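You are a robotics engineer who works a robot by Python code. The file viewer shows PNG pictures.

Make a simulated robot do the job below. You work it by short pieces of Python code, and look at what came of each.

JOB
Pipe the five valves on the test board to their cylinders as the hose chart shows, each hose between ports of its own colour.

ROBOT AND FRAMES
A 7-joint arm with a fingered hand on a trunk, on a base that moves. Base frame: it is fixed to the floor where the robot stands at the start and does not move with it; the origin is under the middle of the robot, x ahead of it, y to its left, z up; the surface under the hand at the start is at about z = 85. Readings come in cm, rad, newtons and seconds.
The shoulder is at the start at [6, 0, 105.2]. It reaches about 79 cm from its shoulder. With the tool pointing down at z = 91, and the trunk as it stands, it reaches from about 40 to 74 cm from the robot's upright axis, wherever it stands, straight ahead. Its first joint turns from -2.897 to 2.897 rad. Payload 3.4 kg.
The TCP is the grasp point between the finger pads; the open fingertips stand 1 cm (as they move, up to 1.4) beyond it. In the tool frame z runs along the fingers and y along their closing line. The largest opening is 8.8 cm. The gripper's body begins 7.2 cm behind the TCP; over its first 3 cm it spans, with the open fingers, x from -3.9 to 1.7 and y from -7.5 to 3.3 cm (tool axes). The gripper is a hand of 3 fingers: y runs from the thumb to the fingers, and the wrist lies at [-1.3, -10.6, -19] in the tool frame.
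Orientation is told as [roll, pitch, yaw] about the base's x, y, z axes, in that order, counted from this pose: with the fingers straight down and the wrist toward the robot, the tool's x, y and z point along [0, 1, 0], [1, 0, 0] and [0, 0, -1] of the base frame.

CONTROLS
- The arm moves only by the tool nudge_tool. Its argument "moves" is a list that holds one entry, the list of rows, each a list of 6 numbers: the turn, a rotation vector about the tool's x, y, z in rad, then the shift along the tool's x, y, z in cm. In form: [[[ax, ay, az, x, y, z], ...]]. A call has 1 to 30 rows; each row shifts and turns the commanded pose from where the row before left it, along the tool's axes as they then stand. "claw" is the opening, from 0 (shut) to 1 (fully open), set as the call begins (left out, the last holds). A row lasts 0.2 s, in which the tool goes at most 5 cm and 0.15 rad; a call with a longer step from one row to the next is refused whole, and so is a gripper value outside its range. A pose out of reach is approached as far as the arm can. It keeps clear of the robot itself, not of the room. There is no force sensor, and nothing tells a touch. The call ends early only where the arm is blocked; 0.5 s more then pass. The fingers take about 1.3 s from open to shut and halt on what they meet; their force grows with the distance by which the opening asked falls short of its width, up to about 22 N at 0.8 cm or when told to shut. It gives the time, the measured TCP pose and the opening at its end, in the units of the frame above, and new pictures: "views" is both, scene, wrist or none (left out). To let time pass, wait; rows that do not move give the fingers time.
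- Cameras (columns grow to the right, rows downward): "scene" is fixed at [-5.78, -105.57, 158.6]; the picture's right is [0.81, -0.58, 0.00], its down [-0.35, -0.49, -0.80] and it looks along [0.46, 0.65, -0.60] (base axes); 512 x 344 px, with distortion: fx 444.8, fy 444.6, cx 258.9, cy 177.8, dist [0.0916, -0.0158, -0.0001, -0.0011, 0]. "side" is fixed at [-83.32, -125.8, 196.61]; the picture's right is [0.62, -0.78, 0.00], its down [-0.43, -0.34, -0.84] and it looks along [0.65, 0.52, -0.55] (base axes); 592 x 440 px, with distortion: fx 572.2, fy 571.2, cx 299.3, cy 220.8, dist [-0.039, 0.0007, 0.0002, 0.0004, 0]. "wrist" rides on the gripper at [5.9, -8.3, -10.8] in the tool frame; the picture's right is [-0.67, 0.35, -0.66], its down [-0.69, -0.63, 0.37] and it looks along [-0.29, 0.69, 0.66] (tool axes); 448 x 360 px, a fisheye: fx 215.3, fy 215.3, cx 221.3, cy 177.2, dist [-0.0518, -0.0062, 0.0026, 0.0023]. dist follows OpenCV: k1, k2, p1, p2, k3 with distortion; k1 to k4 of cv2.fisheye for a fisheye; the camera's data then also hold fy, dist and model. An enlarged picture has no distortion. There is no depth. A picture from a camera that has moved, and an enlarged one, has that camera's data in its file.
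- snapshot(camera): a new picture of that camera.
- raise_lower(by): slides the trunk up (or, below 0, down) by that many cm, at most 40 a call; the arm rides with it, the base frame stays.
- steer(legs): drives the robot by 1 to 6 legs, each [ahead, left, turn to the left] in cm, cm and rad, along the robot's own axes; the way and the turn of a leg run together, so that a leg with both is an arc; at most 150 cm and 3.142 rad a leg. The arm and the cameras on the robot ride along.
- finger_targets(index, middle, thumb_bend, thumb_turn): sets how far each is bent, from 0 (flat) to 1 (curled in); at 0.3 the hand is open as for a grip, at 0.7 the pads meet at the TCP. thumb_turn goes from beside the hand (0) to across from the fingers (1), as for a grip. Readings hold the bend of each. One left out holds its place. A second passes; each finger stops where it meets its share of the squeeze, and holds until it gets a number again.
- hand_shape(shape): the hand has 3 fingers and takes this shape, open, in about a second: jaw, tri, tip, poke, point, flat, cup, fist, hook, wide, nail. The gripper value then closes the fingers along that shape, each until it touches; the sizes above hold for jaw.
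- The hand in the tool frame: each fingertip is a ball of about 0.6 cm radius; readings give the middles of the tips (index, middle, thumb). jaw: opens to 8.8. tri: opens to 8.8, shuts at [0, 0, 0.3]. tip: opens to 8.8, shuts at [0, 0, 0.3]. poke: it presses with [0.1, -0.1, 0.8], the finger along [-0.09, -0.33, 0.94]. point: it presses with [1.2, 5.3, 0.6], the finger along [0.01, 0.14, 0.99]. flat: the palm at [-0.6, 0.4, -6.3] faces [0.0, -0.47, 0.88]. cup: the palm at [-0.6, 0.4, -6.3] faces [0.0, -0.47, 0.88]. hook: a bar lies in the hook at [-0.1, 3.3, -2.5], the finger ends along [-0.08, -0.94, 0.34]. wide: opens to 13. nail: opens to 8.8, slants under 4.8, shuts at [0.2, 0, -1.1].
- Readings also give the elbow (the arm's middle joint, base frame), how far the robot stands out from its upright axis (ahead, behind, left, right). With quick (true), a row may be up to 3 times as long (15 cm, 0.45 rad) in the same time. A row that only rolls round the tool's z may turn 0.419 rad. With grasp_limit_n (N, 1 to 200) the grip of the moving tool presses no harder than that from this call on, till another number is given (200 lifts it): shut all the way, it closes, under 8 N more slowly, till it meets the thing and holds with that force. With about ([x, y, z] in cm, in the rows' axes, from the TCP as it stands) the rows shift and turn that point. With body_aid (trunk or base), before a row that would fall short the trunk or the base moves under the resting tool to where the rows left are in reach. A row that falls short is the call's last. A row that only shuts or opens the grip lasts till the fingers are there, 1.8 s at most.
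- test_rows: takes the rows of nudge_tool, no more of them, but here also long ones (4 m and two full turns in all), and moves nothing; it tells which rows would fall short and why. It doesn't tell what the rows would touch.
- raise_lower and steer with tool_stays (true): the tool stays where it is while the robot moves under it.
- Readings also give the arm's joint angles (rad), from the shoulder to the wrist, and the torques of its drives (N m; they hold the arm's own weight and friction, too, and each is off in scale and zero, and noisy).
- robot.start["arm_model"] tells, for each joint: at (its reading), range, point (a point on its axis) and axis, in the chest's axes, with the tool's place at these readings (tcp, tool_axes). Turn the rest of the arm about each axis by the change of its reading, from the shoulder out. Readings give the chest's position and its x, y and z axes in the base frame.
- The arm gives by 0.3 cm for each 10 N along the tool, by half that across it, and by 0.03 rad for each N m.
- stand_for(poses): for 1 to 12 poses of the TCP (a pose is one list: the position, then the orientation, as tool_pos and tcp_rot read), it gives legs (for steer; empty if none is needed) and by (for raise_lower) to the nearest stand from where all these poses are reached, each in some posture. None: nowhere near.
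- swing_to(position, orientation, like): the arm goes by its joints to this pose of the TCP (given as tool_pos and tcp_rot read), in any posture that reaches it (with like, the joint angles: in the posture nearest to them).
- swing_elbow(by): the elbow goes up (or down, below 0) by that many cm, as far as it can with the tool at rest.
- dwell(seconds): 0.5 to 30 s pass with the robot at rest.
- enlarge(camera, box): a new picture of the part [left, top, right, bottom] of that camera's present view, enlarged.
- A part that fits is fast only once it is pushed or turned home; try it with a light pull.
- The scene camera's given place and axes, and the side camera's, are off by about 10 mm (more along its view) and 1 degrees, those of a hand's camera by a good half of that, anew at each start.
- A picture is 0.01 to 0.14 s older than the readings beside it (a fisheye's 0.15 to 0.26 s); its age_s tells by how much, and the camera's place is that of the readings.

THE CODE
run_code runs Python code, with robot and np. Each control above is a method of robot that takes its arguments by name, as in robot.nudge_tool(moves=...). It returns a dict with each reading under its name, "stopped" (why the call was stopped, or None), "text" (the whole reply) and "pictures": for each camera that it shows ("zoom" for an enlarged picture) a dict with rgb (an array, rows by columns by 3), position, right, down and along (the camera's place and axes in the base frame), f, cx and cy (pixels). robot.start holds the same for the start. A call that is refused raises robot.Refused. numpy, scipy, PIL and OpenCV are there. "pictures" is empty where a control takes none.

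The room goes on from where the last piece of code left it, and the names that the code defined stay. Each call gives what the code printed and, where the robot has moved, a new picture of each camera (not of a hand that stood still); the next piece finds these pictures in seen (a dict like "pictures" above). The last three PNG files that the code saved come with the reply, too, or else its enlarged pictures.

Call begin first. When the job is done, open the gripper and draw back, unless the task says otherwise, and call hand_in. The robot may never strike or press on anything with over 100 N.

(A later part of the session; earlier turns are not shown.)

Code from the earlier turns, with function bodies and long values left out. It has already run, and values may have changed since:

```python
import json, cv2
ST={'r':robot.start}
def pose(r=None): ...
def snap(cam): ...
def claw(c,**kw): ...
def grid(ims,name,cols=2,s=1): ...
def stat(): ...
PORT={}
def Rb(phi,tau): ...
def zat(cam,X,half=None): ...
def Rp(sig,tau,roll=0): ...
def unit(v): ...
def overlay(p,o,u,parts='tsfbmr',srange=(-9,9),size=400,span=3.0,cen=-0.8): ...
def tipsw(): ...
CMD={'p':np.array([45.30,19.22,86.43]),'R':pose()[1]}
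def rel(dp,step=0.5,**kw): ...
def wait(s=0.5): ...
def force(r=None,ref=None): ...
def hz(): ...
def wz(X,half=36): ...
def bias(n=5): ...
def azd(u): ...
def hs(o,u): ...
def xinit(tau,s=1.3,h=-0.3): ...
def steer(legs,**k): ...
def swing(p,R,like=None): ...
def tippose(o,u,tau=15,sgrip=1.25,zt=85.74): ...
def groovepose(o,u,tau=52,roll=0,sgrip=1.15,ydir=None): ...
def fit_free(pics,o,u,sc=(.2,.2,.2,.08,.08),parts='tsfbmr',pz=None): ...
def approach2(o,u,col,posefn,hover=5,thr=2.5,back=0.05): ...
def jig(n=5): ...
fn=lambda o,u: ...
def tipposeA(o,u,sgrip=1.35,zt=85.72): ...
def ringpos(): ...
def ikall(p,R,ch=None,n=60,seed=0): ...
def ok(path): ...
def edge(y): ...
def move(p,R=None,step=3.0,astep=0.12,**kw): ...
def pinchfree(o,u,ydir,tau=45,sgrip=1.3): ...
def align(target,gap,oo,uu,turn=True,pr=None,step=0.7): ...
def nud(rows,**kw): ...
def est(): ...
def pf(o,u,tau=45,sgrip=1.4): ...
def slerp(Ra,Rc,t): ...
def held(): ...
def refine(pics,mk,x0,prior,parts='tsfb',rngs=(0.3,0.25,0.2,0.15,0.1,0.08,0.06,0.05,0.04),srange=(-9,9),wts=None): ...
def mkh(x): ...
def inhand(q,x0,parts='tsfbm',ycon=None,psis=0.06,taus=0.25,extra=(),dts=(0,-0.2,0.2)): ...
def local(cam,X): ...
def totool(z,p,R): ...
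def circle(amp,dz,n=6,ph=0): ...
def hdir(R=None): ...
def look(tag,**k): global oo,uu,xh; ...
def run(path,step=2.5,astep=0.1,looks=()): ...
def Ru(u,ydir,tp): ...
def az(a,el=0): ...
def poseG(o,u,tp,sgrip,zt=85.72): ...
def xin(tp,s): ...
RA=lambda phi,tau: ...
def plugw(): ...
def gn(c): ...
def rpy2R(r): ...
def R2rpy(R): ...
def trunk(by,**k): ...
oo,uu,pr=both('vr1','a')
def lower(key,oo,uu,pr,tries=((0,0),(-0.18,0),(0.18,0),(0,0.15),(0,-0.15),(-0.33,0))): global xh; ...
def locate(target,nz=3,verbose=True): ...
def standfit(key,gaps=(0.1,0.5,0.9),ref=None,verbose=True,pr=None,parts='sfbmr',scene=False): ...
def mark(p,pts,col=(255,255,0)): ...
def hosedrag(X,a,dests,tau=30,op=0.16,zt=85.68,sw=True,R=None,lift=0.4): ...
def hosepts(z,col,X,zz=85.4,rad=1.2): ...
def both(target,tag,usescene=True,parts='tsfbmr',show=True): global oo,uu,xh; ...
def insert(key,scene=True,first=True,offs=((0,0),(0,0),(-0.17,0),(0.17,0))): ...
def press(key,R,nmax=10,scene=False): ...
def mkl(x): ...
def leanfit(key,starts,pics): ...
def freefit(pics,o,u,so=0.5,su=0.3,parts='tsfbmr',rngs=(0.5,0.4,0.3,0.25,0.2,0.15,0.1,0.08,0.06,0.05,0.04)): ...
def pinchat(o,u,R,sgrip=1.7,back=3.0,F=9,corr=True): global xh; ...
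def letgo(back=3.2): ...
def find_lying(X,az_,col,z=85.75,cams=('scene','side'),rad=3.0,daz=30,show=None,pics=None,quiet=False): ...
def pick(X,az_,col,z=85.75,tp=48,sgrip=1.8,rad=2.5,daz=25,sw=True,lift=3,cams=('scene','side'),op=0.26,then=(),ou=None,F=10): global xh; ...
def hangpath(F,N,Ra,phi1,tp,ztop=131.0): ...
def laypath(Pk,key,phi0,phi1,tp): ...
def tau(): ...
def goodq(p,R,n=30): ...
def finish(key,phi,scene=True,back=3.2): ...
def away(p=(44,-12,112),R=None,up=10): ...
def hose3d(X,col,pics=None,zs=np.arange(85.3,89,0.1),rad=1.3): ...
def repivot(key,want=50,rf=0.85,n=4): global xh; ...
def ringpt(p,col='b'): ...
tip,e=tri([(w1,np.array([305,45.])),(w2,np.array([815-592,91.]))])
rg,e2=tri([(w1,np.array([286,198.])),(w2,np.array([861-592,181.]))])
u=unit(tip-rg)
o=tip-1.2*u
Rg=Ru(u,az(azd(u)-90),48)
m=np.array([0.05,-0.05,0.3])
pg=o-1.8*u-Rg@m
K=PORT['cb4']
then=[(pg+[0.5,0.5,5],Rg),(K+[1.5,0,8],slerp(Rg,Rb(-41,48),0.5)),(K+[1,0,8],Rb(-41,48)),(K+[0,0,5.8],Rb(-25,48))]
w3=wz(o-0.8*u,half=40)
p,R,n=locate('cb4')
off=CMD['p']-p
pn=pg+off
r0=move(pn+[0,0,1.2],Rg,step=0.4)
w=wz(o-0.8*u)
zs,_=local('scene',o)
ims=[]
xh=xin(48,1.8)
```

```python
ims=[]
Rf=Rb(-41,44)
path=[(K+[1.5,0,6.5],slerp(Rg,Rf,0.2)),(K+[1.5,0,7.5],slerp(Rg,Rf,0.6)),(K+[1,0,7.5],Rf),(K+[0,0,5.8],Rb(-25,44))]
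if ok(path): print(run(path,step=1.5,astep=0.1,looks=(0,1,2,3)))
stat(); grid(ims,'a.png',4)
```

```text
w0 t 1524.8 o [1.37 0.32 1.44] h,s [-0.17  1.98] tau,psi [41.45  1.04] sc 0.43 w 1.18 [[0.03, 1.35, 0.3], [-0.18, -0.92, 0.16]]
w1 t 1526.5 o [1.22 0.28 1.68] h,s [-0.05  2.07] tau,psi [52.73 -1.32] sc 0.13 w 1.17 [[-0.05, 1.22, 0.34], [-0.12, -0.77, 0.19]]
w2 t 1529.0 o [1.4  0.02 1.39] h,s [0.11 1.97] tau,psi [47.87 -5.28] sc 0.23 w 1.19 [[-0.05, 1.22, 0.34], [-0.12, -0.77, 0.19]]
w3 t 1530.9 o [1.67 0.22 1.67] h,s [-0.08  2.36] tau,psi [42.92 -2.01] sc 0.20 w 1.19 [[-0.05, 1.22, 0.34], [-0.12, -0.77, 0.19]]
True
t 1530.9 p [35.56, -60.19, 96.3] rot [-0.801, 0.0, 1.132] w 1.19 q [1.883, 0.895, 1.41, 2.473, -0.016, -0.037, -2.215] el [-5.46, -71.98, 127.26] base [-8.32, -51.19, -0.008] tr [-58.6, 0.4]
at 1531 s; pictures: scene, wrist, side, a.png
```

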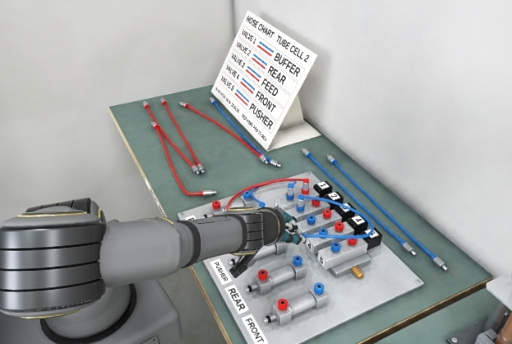

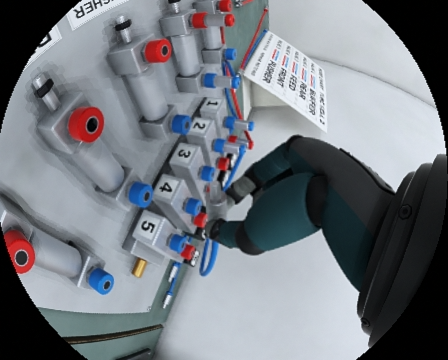

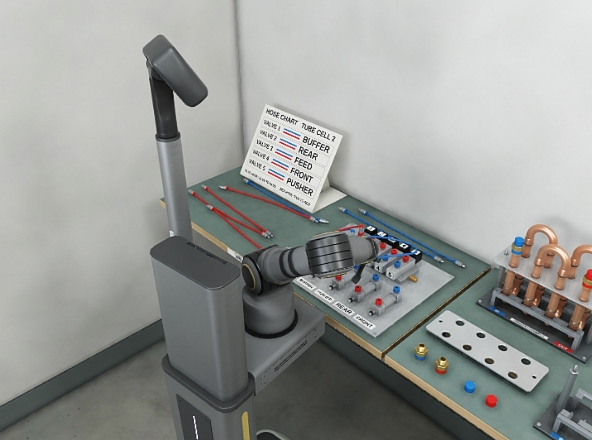

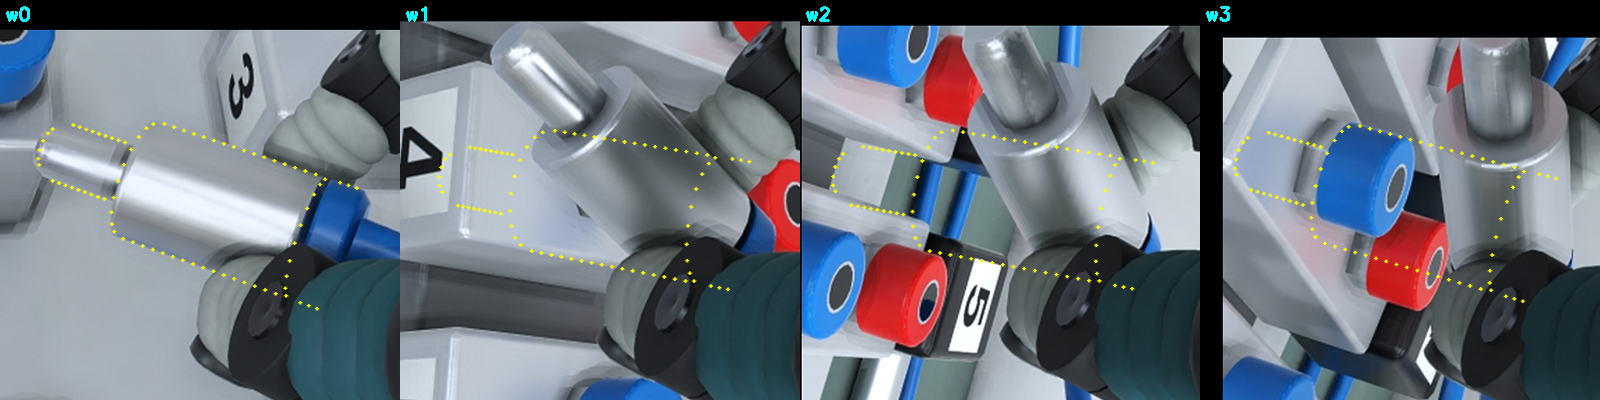

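```python
ims=[]
ims.append(hz())
for k in ('cr2','cb2','vb2'):
    ims.append(wz(PORT[k]+[0,0,3],half=30))
ims.append(zat('scene',CMD['p']+[2,-1,0],28)); ims.append(zat('scene',PORT['vb2']+[0,0,2.5],28))
grid(ims,'a.png',3)
print(ST['r']['text'])
```

```text
time_s: 1530.9
tool_pos: [35.56, -60.19, 96.3]
tcp_rot: [-0.801, 0.0, 1.132]
width: 1.19
shape: tip
bend: [0.63, 0.99, 0.67, 1.0]
fingertips: [[-0.05, 1.22, 0.34], [-0.69, -0.29, -4.78], [-0.12, -0.77, 0.19]]
joint angles: [1.883, 0.895, 1.41, 2.473, -0.016, -0.037, -2.215]
joint torques: [0.0, -4.83, 4.5, -2.4, 0.06, -0.29, 0.01]
elbow: [-5.46, -71.98, 127.26]
joints allow a turn about the tool's z of: [0.349, -4.189]
trunk travel left (down, up): [-58.6, 0.4]
robot x, y, heading: [-8.32, -51.19, -0.008]
stands out: [45.8, 27.1, 27.4, 28.1]
chest position: [-8.39, -51.28, 111.24]
chest axes: [[1.0, -0.0053, 0.0007], [0.0053, 1.0, 0.0], [-0.0007, 0.0, 1.0]]
at 1534 s; pictures: a.png
```

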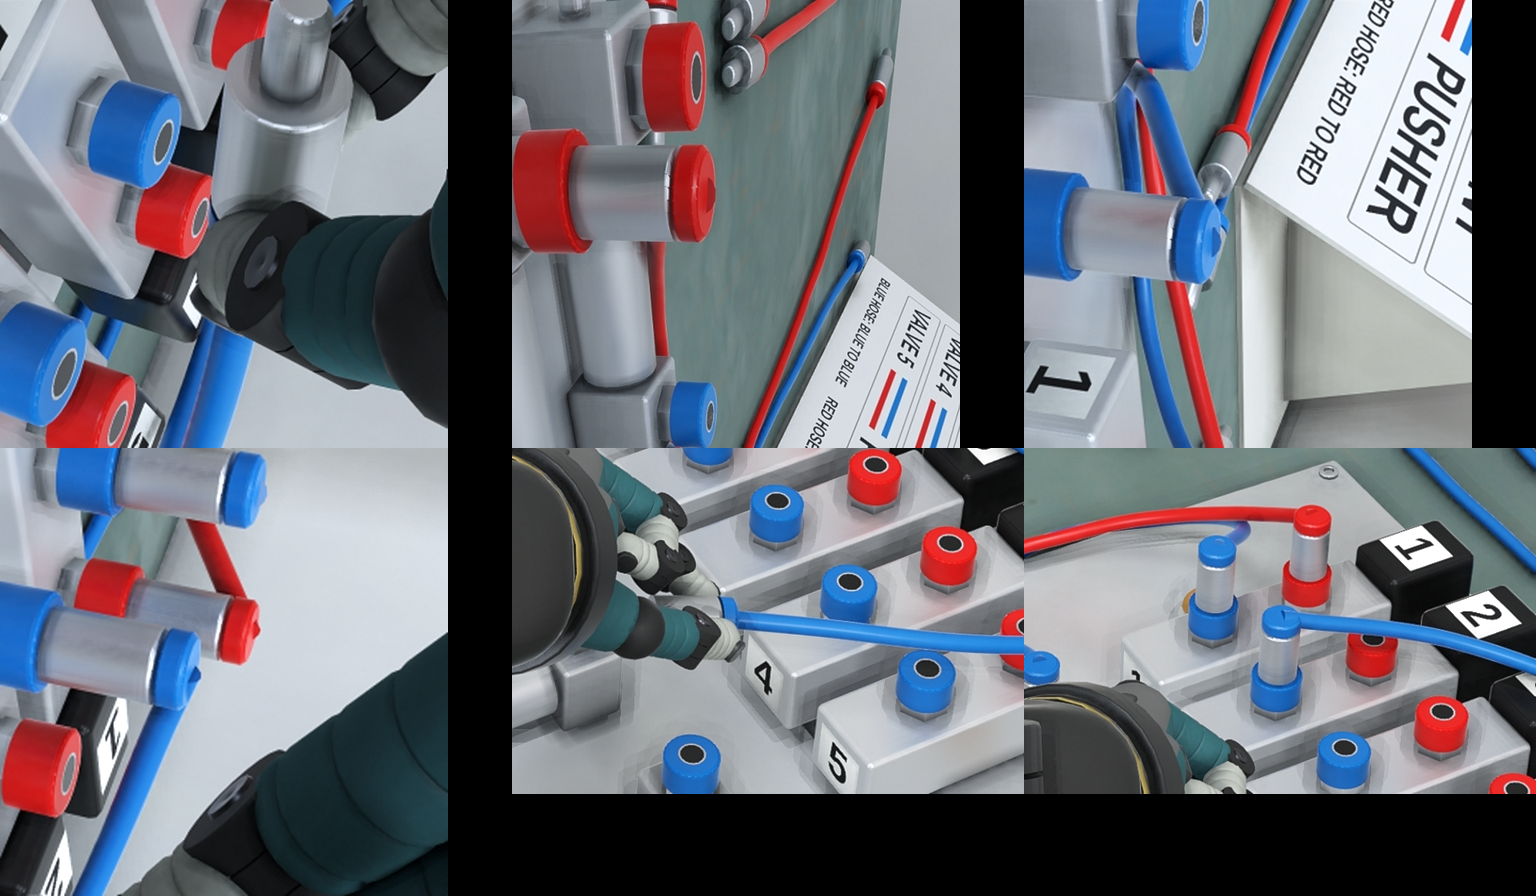

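```python
ims=[]
def relook(tag,t0s=(-40,-20,0,20,40,60),s=1.9):
    global xh,oo,uu
    q=hz(); res=[]
    for t0 in t0s:
        res.append(inhand(q,xin(t0,s),parts='tsfbm',dts=(0,)))
    xh,oo,uu,sc,im=max(res,key=lambda a:a[3]); cv2.putText(im,tag,(5,20),0,0.6,(0,255,255),2); ims.append(im)
    print(tag,'h,s',np.array(hs(oo,uu)),'tau,psi',np.degrees(xh[3:]),'sc %.2f'%sc,'w',ST['r']['width'],'axis',pose()[1]@uu); return sc
Rg2=Ru(az(139,-3),az(49),50)
path=[(K+[1,0,6.5],Rf),(K+[1.5,0,6],slerp(Rg2,Rf,0.5)),(K+[1.8,0,4.5],Rg2)]
if ok(path):
    for i,(p_,R_) in enumerate(path):
        move(p_,R_,step=1.0,astep=0.08)
        if i: relook('b%d'%i)
stat(); grid(ims,'a.png',4)
```

```text
b1 h,s [-0.67  2.6 ] tau,psi [62.26 -2.45] sc 0.15 w 1.2 axis [-0.38  0.28 -0.88]
b2 h,s [-0.31  2.07] tau,psi [34.73  2.09] sc 0.24 w 0.02 axis [-0.72  0.67  0.21]
t 1543.3 p [37.48, -60.28, 95.02] rot [0.817, 0.003, 0.858] w 0.02 q [0.902, 1.129, 0.649, 1.159, 0.262, 1.503, -1.082] el [14.58, -69.51, 120.11] base [-8.32, -51.19, -0.008] tr [-58.6, 0.4]
at 1543 s; pictures: scene, wrist, side, a.png
```

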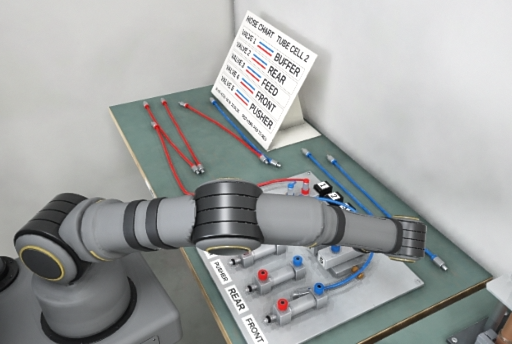

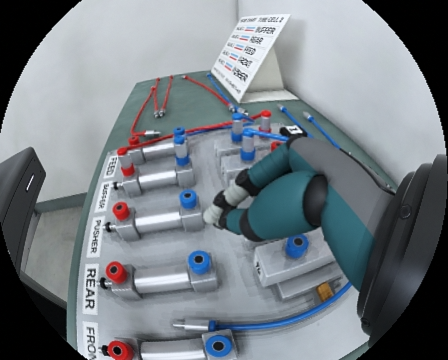

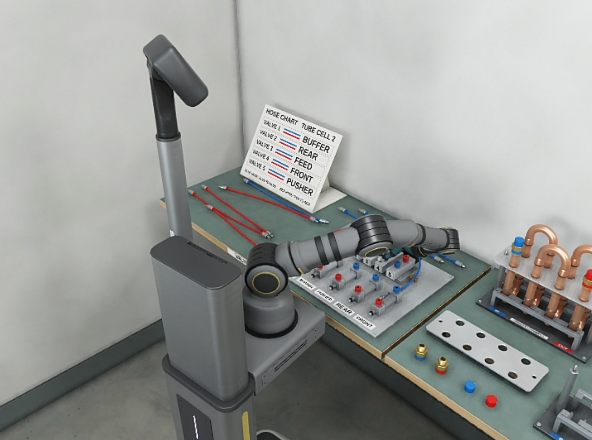

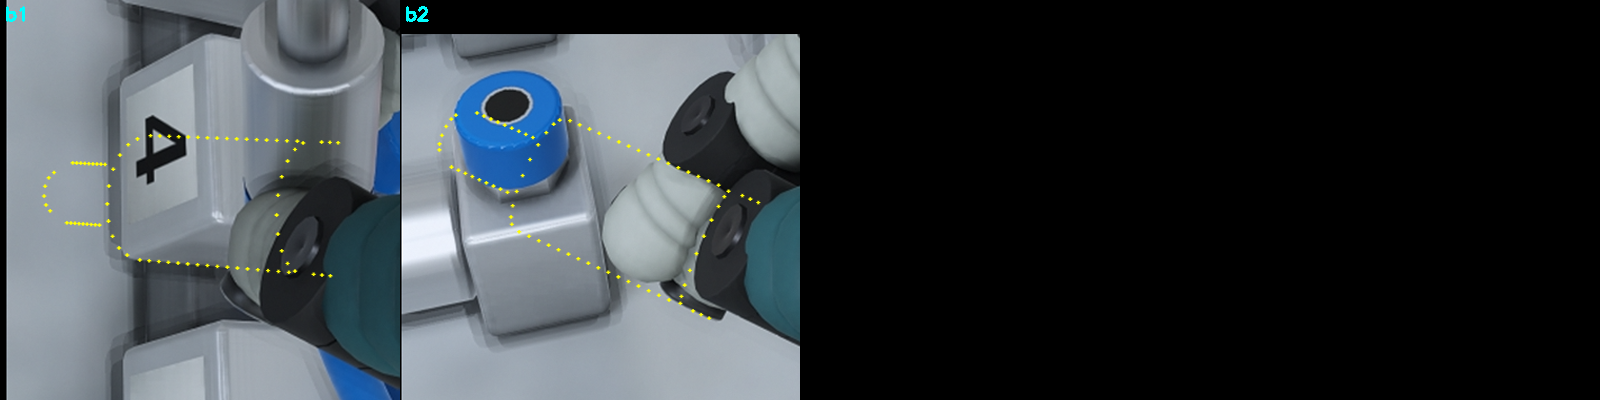

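```python
ims=[]
claw(0.25); wait()
X=np.array([33.5,-66,87.5]); w1=wz(X,half=40); s1=None
move(CMD['p']+[2,4,7]); wait(); w2=wz(X,half=36); s1=zat('scene',X,28); d1=zat('side',X,30)
ims=[w1,w2,s1,d1]; grid(ims,'a.png',2); print([i['rgb'].shape for i in ims])
```

```text
[(448, 448, 3), (448, 448, 3), (346, 512, 3), (444, 592, 3)]
at 1548 s; pictures: scene, wrist, side, a.png
```

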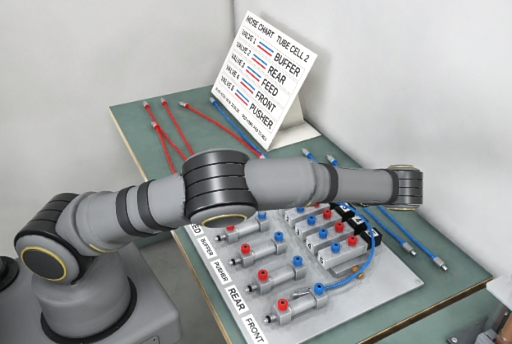

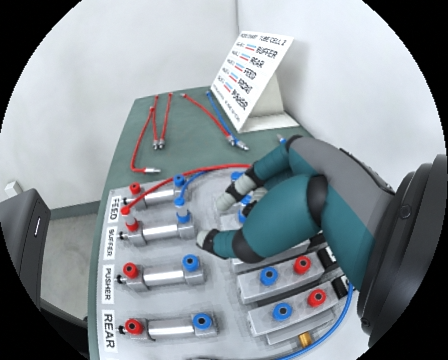

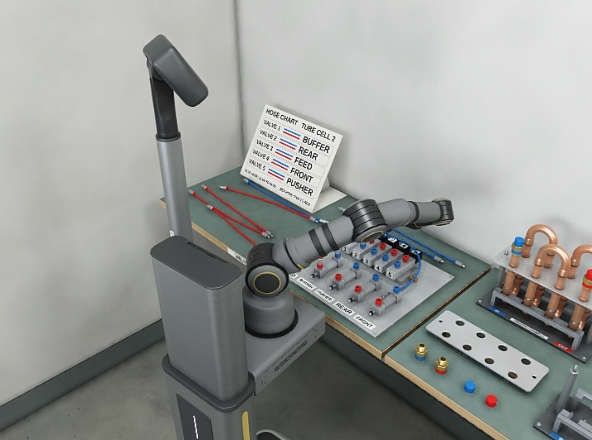

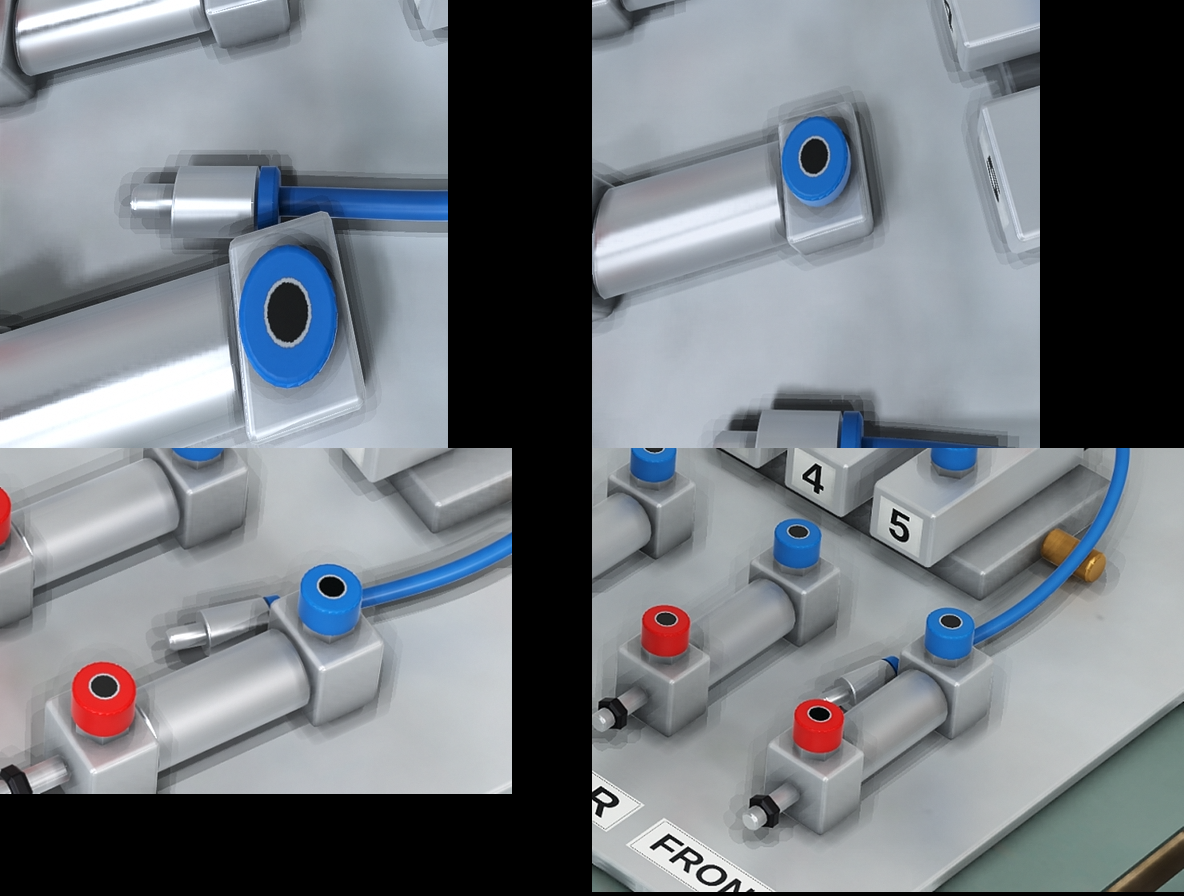

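```python
ims=[]
Rh=Rp(160,15)
path=[(np.array([42,-68,101.]),Rh)]
if ok(path): run_=[move(*q_) for q_ in path]
wait()
for X in ([38.5,-67,87.2],[41,-67.7,87.6],[44,-68,88.3],[47,-67.5,89],[50,-66,90]):
    pics=[zat('scene',np.array(X)),zat('side',np.array(X),30)]
    try: print(X,hose3d(X,'b',pics=[pics[0],wz(np.array(X))],zs=np.arange(86.3,92,0.1)))
    except Exception as e: print(X,e)
X=np.array([44,-67,88.]); ims=[wz(X,half=70),zat('scene',X,50)]; grid(ims,'a.png',2); stat()
```

```text
[38.5, -67, 87.2] (np.float64(0.013316641597532916), array([ 38.33, -67.32,  86.8 ]), np.float64(160.33028847433476))
[41, -67.7, 87.6] (np.float64(0.008987263938684868), array([ 40.9 , -68.16,  87.2 ]), np.float64(169.5947835859027))
[44, -68, 88.3] (np.float64(0.00607244270176134), array([ 43.92, -68.65,  88.1 ]), np.float64(0.7031261698829311))
[47, -67.5, 89] (np.float64(0.002237266386588064), array([ 47.36, -68.48,  90.1 ]), np.float64(18.28924631152762))
[50, -66, 90] (np.float64(0.24640799686386988), array([ 50.19, -67.09,  88.6 ]), np.float64(30.506963498486982))
t 1549.8 p [42.03, -67.99, 100.87] rot [0.261, -0.003, 1.222] w 1.9 q [0.822, 1.079, 0.684, 0.805, 0.049, 1.649, -1.511] el [15.65, -67.9, 121.23] base [-8.32, -51.19, -0.008] tr [-58.6, 0.4]
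at 1550 s; pictures: scene, wrist, side, a.png
```

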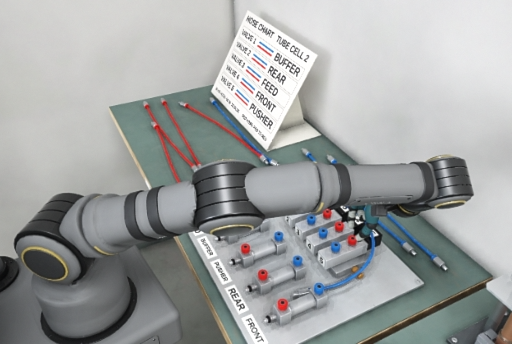

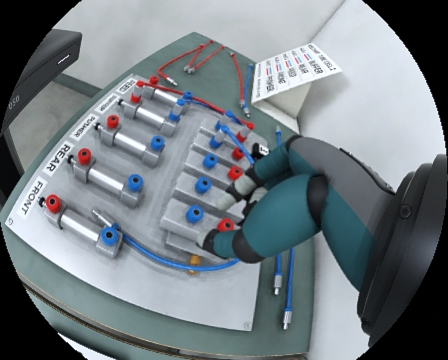

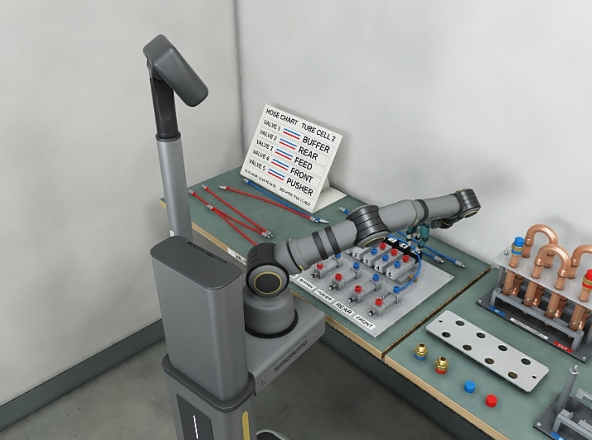

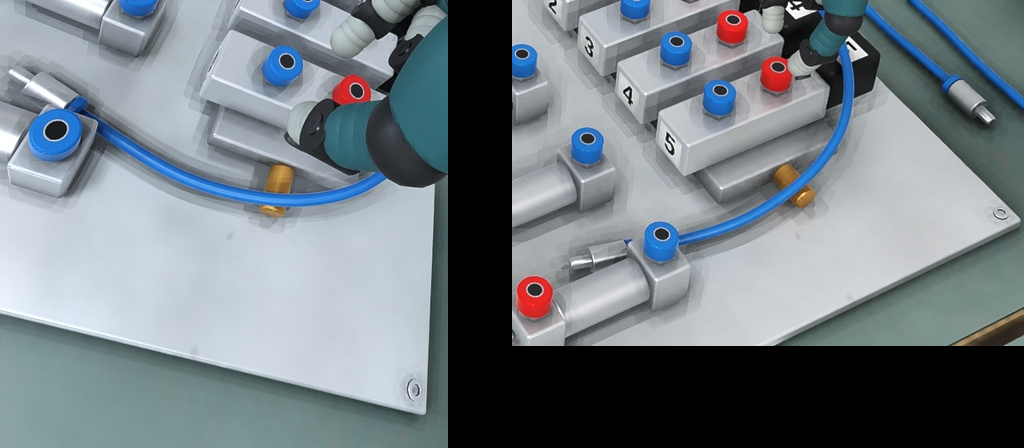

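```python
ims=[]
def hosegrab(X,R,zt,op=0.17,F=8):
    m=R@np.array([0.05,-0.05,0.3]); pg=np.r_[X[:2],zt]-m
    claw(op)
    if not ok([(pg+[0,0,6],R),(pg,R)]): return False
    move(pg+[0,0,6],R); move(pg+[0,0,2],R,step=1.4); r0=move(pg+[0,0,1.2],R,step=0.4); pg=pg-bias(3)
    for z in (0.8,0.5,0.3,0.15,0,-0.1):
        r=move(pg+[0,0,z],R,step=0.2); f=force(r,r0)
        if f[2]>2.5: print('touch',z,f); break
    ims.append(hz()); claw(0.0,grasp_limit_n=F); wait(); ims.append(hz()); print('hose pinch w',ST['r']['width'],ST['r']['fingertips']); return True
Rh=Rp(163,-10,-18)
hosegrab(np.array([38.9,-67.5]),Rh,86.98)
rel([0.3,0,2],step=0.7); ims.append(hz()); rel([0,0,7],step=1.5); wait(); ims.append(zat('scene',CMD['p']+[-3,0,-2],40))
grid(ims,'a.png',4,0.8)
```

```text
hose pinch w 0.0 [[0.1, 0.43, 0.37], [-0.69, -0.31, -4.42], [-0.01, -1.05, 0.23]]
at 1562 s; pictures: scene, wrist, side, a.png
```

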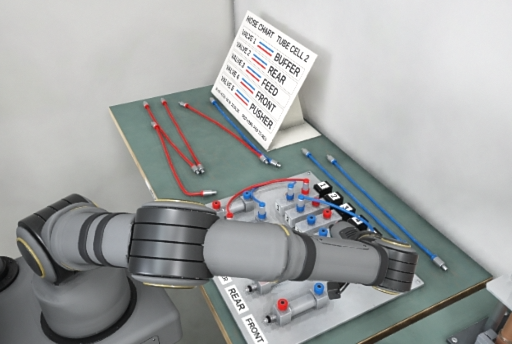

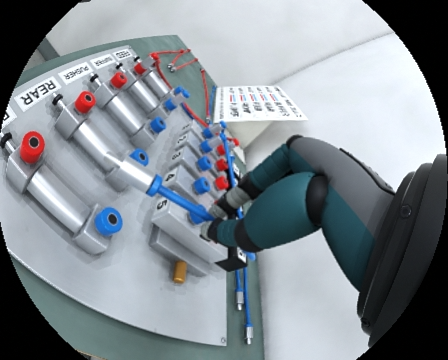

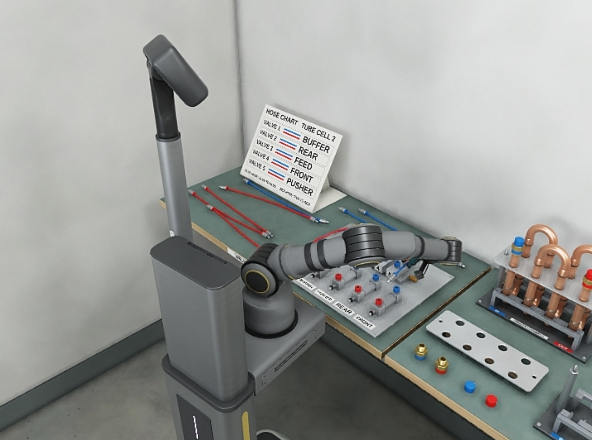

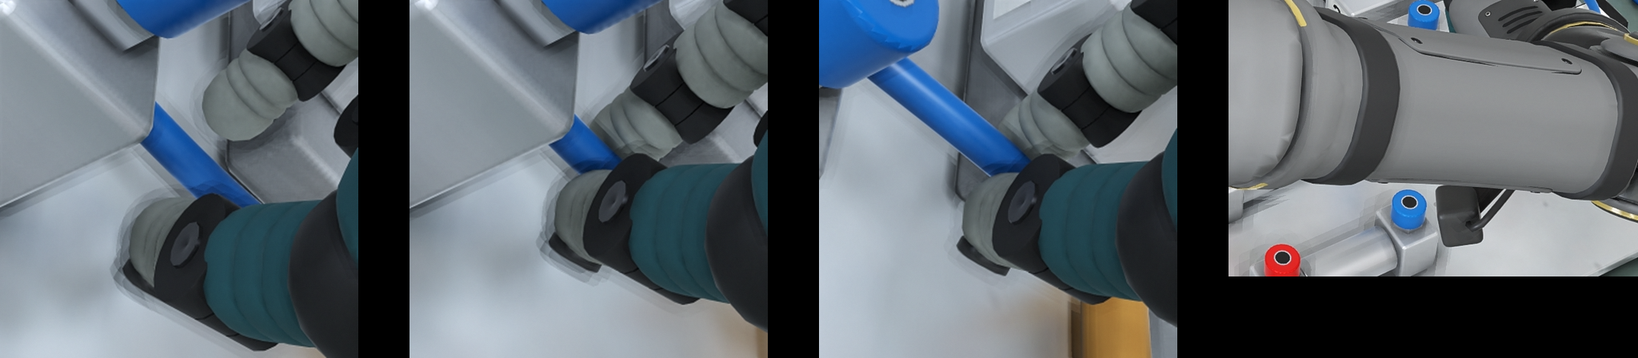

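```python
ims=[]
X=CMD['p']+az(163)*6; w=wz(X,half=60); d=zat('side',X,36); ims=[w,d]; grid(ims,'a.png',2); stat()
```

```text
t 1562.3 p [39.21, -67.59, 96.16] rot [-0.176, -0.317, 1.28] w 0.0 q [1.332, 1.0, 0.909, 1.492, 0.253, 1.126, -2.091] el [5.73, -73.08, 123.78] base [-8.32, -51.19, -0.008] tr [-58.6, 0.4]
at 1562 s; pictures: a.png
```

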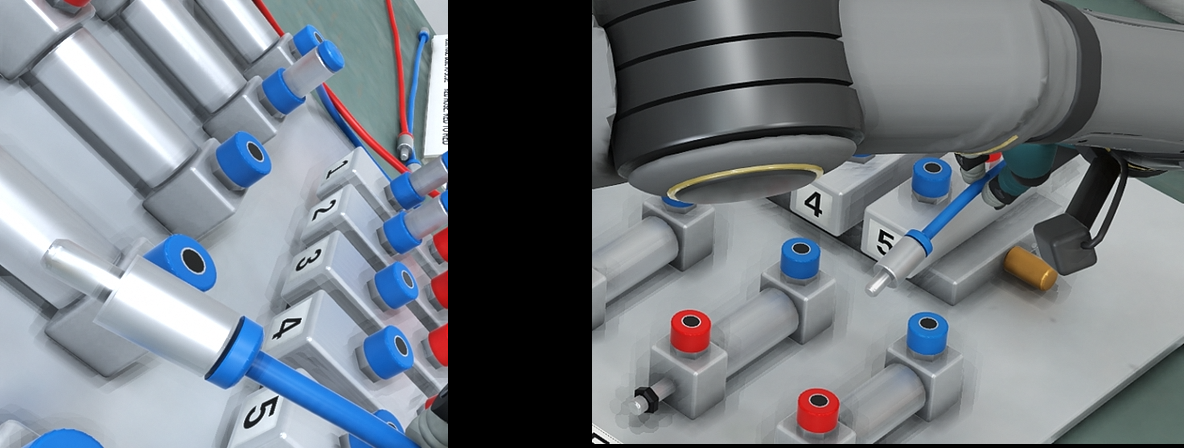

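```python
ims=[]
path=[(np.array([33,-66,106.]),Rp(180,5,-10)),(np.array([28,-56,116.]),Rp(180,25)),(np.array([31,-36,117.]),Rp(135,25)),(np.array([40,-23,109.]),Rp(102,12)),(np.array([43.8,-18.5,97.]),Rp(93,-5)),(np.array([44.2,-17.2,89.]),Rp(92,-15))]
if ok(path):
    for i,(p_,R_) in enumerate(path):
        r=move(p_,R_,step=2.5,astep=0.12)
        if r['bad']: break
        if i in (1,3): ims.append(snap('scene'))
wait(); ims.append(zat('scene',np.array([44,-25,88.]),80)); ims.append(wz(CMD['p']+[0,4,-1],half=60)); grid(ims,'a.png',2); stat()
```

```text
t 1575.2 p [44.21, -17.24, 89.07] rot [-0.259, 0.002, 0.032] w 0.0 q [1.765, -1.382, 1.974, 1.14, 0.675, 0.782, 0.492] el [5.62, -26.79, 114.89] base [-8.32, -51.19, -0.008] tr [-58.6, 0.4]
at 1575 s; pictures: scene, wrist, side, a.png
```

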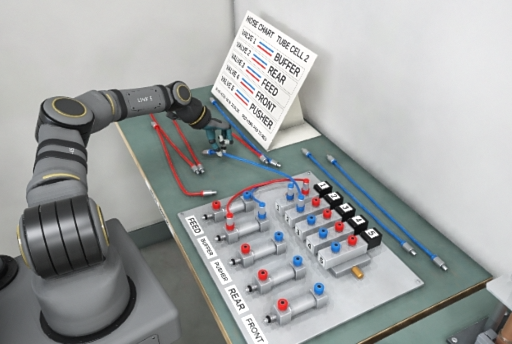

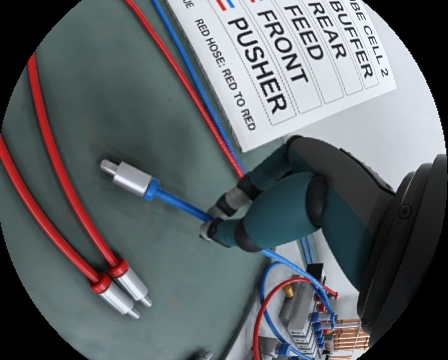

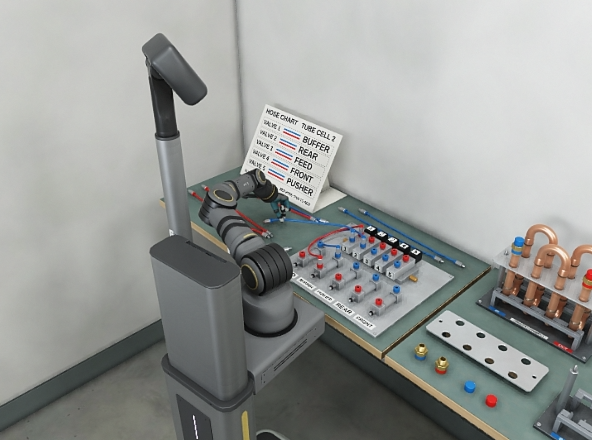

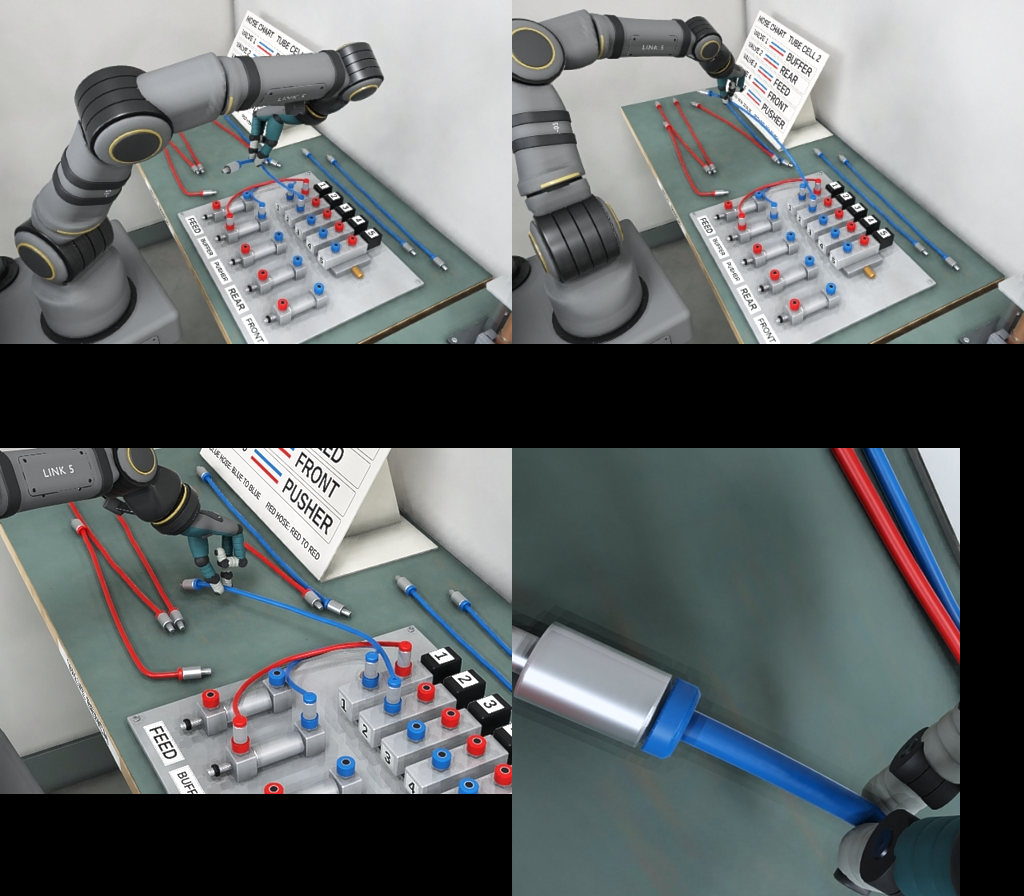

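```python
ims=[]
move(np.array([45.2,-17.0,86.4]),Rp(88,-3),step=0.8); claw(0.27); rel([0,0,7],step=2); wait()
o,u=find_lying(np.array([43.5,-11,85.75]),110,'b',rad=3.5,daz=35,show=ims,pics=[zat('scene',np.array([43.5,-11,85.75]),36),wz(np.array([43.5,-11,85.75]),half=55)])
ims.append(zat('scene',np.array([44,-25,88.]),80)); grid(ims,'a.png',3)
```

```text
plug [ 43.57 -11.14  85.75] az 109.5 scores 5.5 0.33
at 1579 s; pictures: scene, wrist, side, a.png
```

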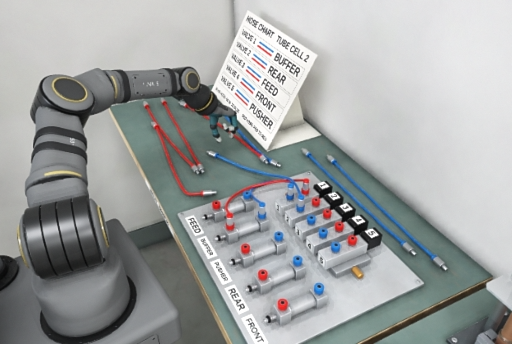

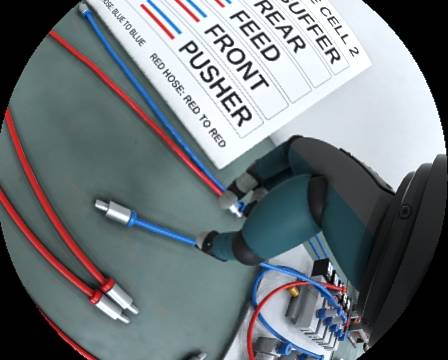

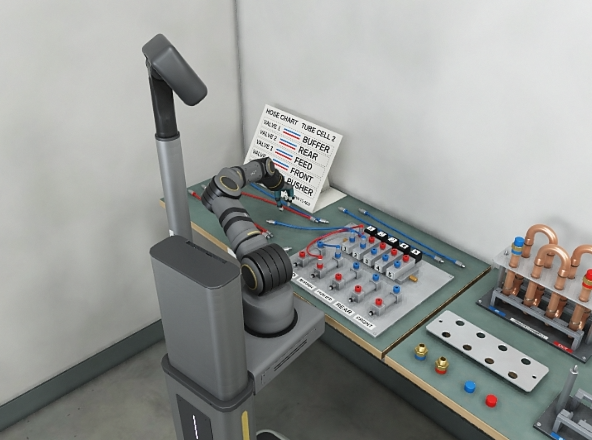

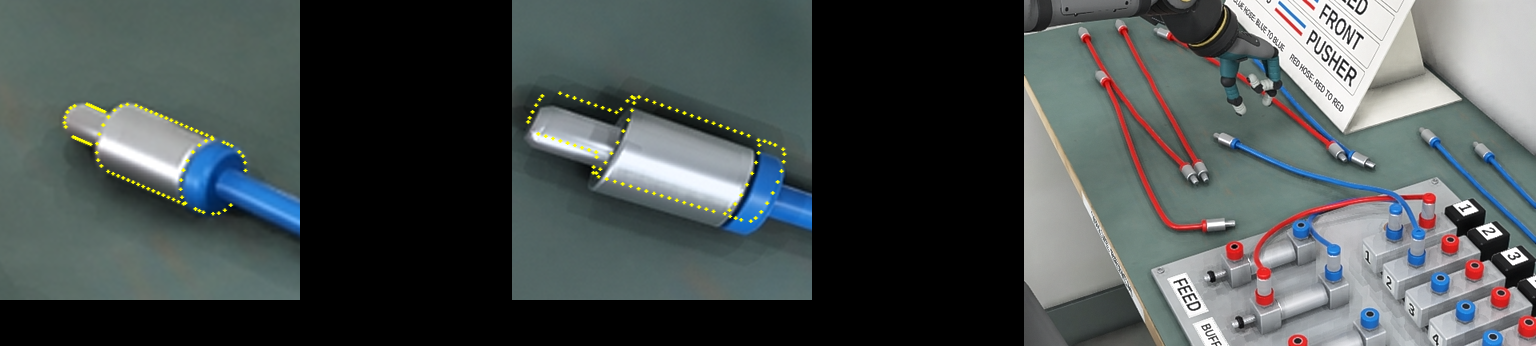

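```python
ims=[]
def Rth(phi,th,tp): 
    "stem th deg below the level, hose side toward azimuth phi"
    return Ru(az(phi+180,-th),az(phi+90),tp)
tp=52
carry=[(np.array([43.5,-17.,91.]),Rth(-75,25,tp)),(np.array([42,-21,95.]),Rth(-78,48,tp)),(np.array([39,-27,98.5]),Rth(-72,68,tp)),(np.array([34,-38,101.]),Rth(-42,85,tp)),(np.array([32,-50,101.]),Rth(0,90,tp)),(np.array([34.5,-58,99.]),Rth(22,90,tp)),(PORT['cb4']+[0,0,5.8],Rth(22,90,tp))]
rel([-4,0,3],step=2)
steer([[-4,4,0]])
print(pick(None,None,'b',tp=tp,sgrip=1.75,ou=(o-[0.15,0,0],u),then=carry))
stat()
if ims: grid(ims,'a.png',3)
```

```text
base [-12.21, -47.33, -0.005] None
plug [ 43.51 -11.03  85.75] az 116.4 scores 3.6 0.26
touch [(0.14, 0.2), (0.06, 1.1), (-0.02, 4.4)] tips [85.8 85.9]
lift t 1599.5 o [0.96 0.2  1.71] h,s [-0.32  1.94] tau,psi [51.13  3.43] sc 0.40 w 1.1 [[0.02, 1.17, 0.33], [0.02, -1.06, 0.24]]
True
t 1599.5 p [44.48, -12.73, 88.68] rot [0.907, -0.001, 0.46] w 1.1 q [0.234, 1.527, 1.103, 1.122, -0.12, 0.415, -0.26] el [19.6, -50.58, 110.73] base [-12.2, -47.33, -0.005] tr [-58.7, 0.3]
at 1599 s; pictures: scene, wrist, side, a.png
```

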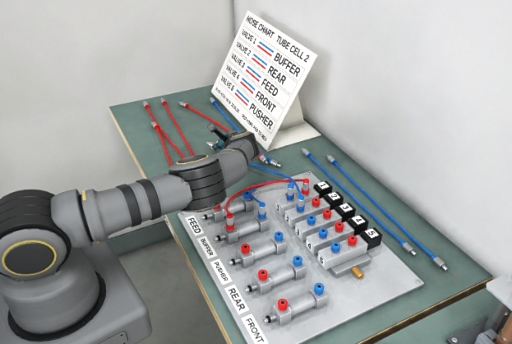

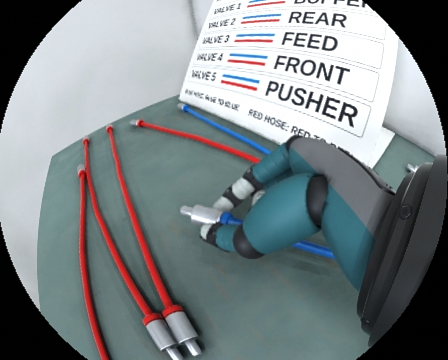

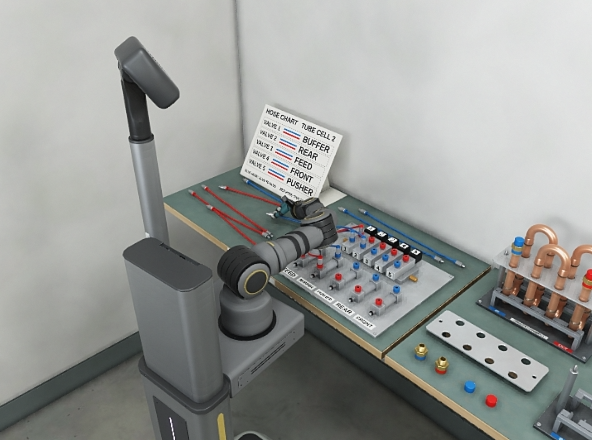

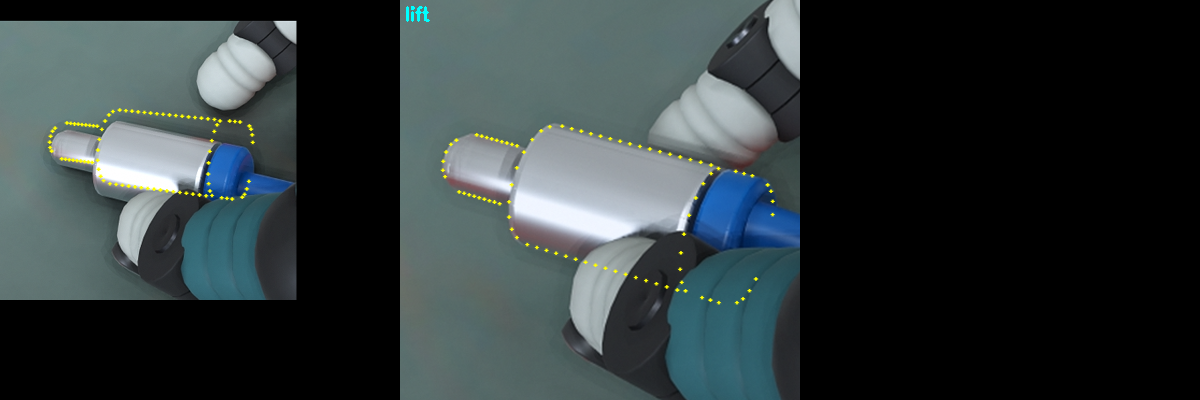

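```python
ims=[]
def rd(): r=ST['r']; return r['width'],r['bend'],np.array(r['fingertips'])[[0,2]].round(2).tolist()
print(rd())
for F in (10,13,16):
    claw(0.0,grasp_limit_n=F); wait(1); print(F,rd()); look('F%d'%F,dts=(0,),parts='tsfbmr')
grid(ims,'a.png',3)
```

```text
(1.1, [0.65, 0.99, 0.65, 1.0], [[0.02, 1.17, 0.33], [0.02, -1.06, 0.24]])
10 (1.1, [0.65, 0.99, 0.65, 1.0], [[0.02, 1.17, 0.33], [0.02, -1.06, 0.24]])
F10 t 1600.7 o [0.94 0.26 1.78] h,s [-0.41  1.98] tau,psi [50.48  3.23] sc 0.45 w 1.1 [[0.02, 1.17, 0.33], [0.02, -1.06, 0.24]]
13 (0.9, [0.64, 1.0, 0.65, 1.0], [[-0.03, 1.13, 0.45], [0.09, -1.18, 0.31]])
F13 t 1602.2 o [1.01 0.23 1.69] h,s [-0.26  1.96] tau,psi [51.58  4.8 ] sc 0.42 w 0.9 [[-0.03, 1.13, 0.45], [0.09, -1.18, 0.31]]
16 (0.89, [0.64, 1.0, 0.65, 1.0], [[0.1, 1.08, 0.46], [0.01, -1.08, 0.17]])
F16 t 1603.6 o [1.03 0.11 1.64] h,s [-0.22  1.93] tau,psi [51.55  1.91] sc 0.40 w 0.89 [[0.1, 1.08, 0.46], [0.01, -1.08, 0.17]]
at 1604 s; pictures: scene, wrist, side, a.png
```

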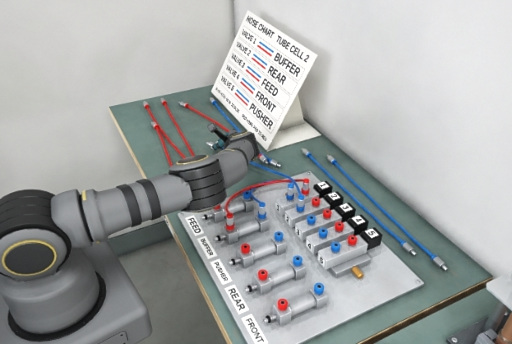

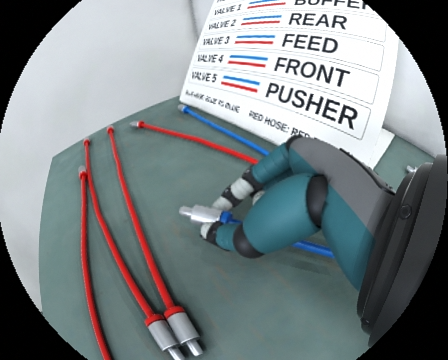

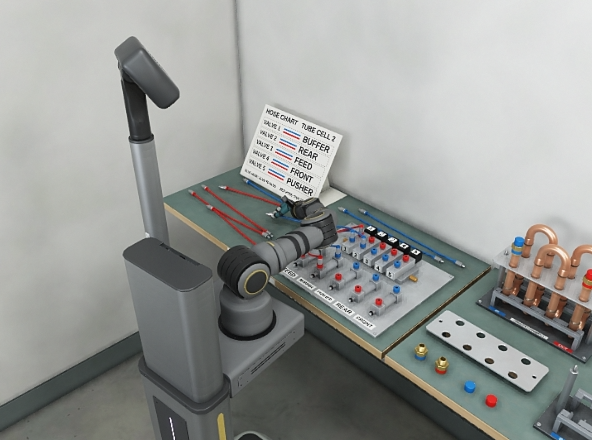

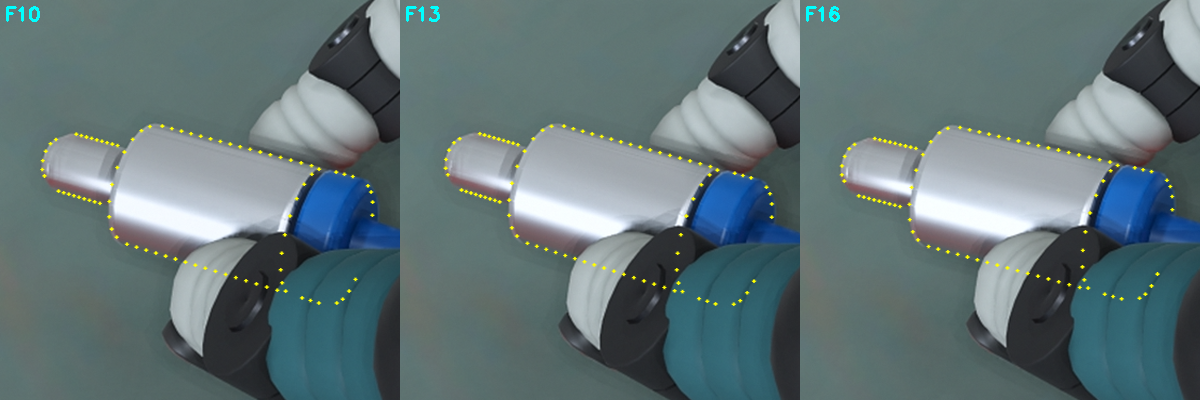

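```python
ims=[]
def carryrun(path,step=2.0,astep=0.09,tmin=25):
    for i,(p_,R_) in enumerate(path):
        r=move(p_,R_,step=step,astep=astep)
        if r['bad']: return False
        if not held(): print('lost at',i); return False
        look('w%d'%i,dts=(0,-0.2))
        if tau()<tmin: print('pivoted'); return False
    return True
if ok(carry): print(carryrun(carry))
stat(); grid(ims,'a.png',4)
```

```text
w0 t 1605.4 o [1.22 0.13 1.51] h,s [-0.26  1.93] tau,psi [43.39  2.22] sc 0.53 w 0.88 [[-0.01, 1.14, 0.42], [0.08, -1.19, 0.19]]
w1 t 1606.9 o [ 1.12 -0.01  1.52] h,s [-0.13  1.88] tau,psi [49.7   0.85] sc 0.48 w 0.8 [[0.11, 1.15, 0.37], [0.08, -1.19, 0.19]]
w2 t 1608.5 o [ 1.24 -0.01  1.55] h,s [-0.18  1.98] tau,psi [46.17 -0.81] sc 0.54 w 0.85 [[0.11, 1.15, 0.37], [0.21, -1.17, 0.16]]
w3 t 1611.4 o [1.25 0.12 1.49] h,s [-0.22  1.93] tau,psi [43.41  4.03] sc 0.52 w 1.05 [[0.08, 0.95, 0.34], [0.21, -1.17, 0.16]]
w4 t 1613.9 o [1.26 0.02 1.37] h,s [-0.16  1.86] tau,psi [42.67  3.16] sc 0.48 w 1.04 [[-0.01, 0.97, 0.28], [0.0, -1.17, 0.22]]
w5 t 1615.9 o [1.23 0.07 1.41] h,s [-0.25  1.85] tau,psi [41.26  2.5 ] sc 0.49 w 1.04 [[-0.01, 0.97, 0.28], [0.0, -1.17, 0.22]]
w6 t 1616.8 o [1.21 0.11 1.46] h,s [-0.32  1.87] tau,psi [40.72  2.24] sc 0.49 w 1.04 [[-0.01, 0.97, 0.28], [0.0, -1.17, 0.22]]
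True
t 1616.8 p [35.64, -60.36, 96.13] rot [-0.661, -0.001, 1.954] w 1.04 q [-1.943, -0.843, -2.374, 1.595, -2.806, -1.157, 0.223] el [3.45, -66.03, 127.3] base [-12.2, -47.33, -0.005] tr [-58.7, 0.3]
at 1617 s; pictures: scene, wrist, side, a.png
```

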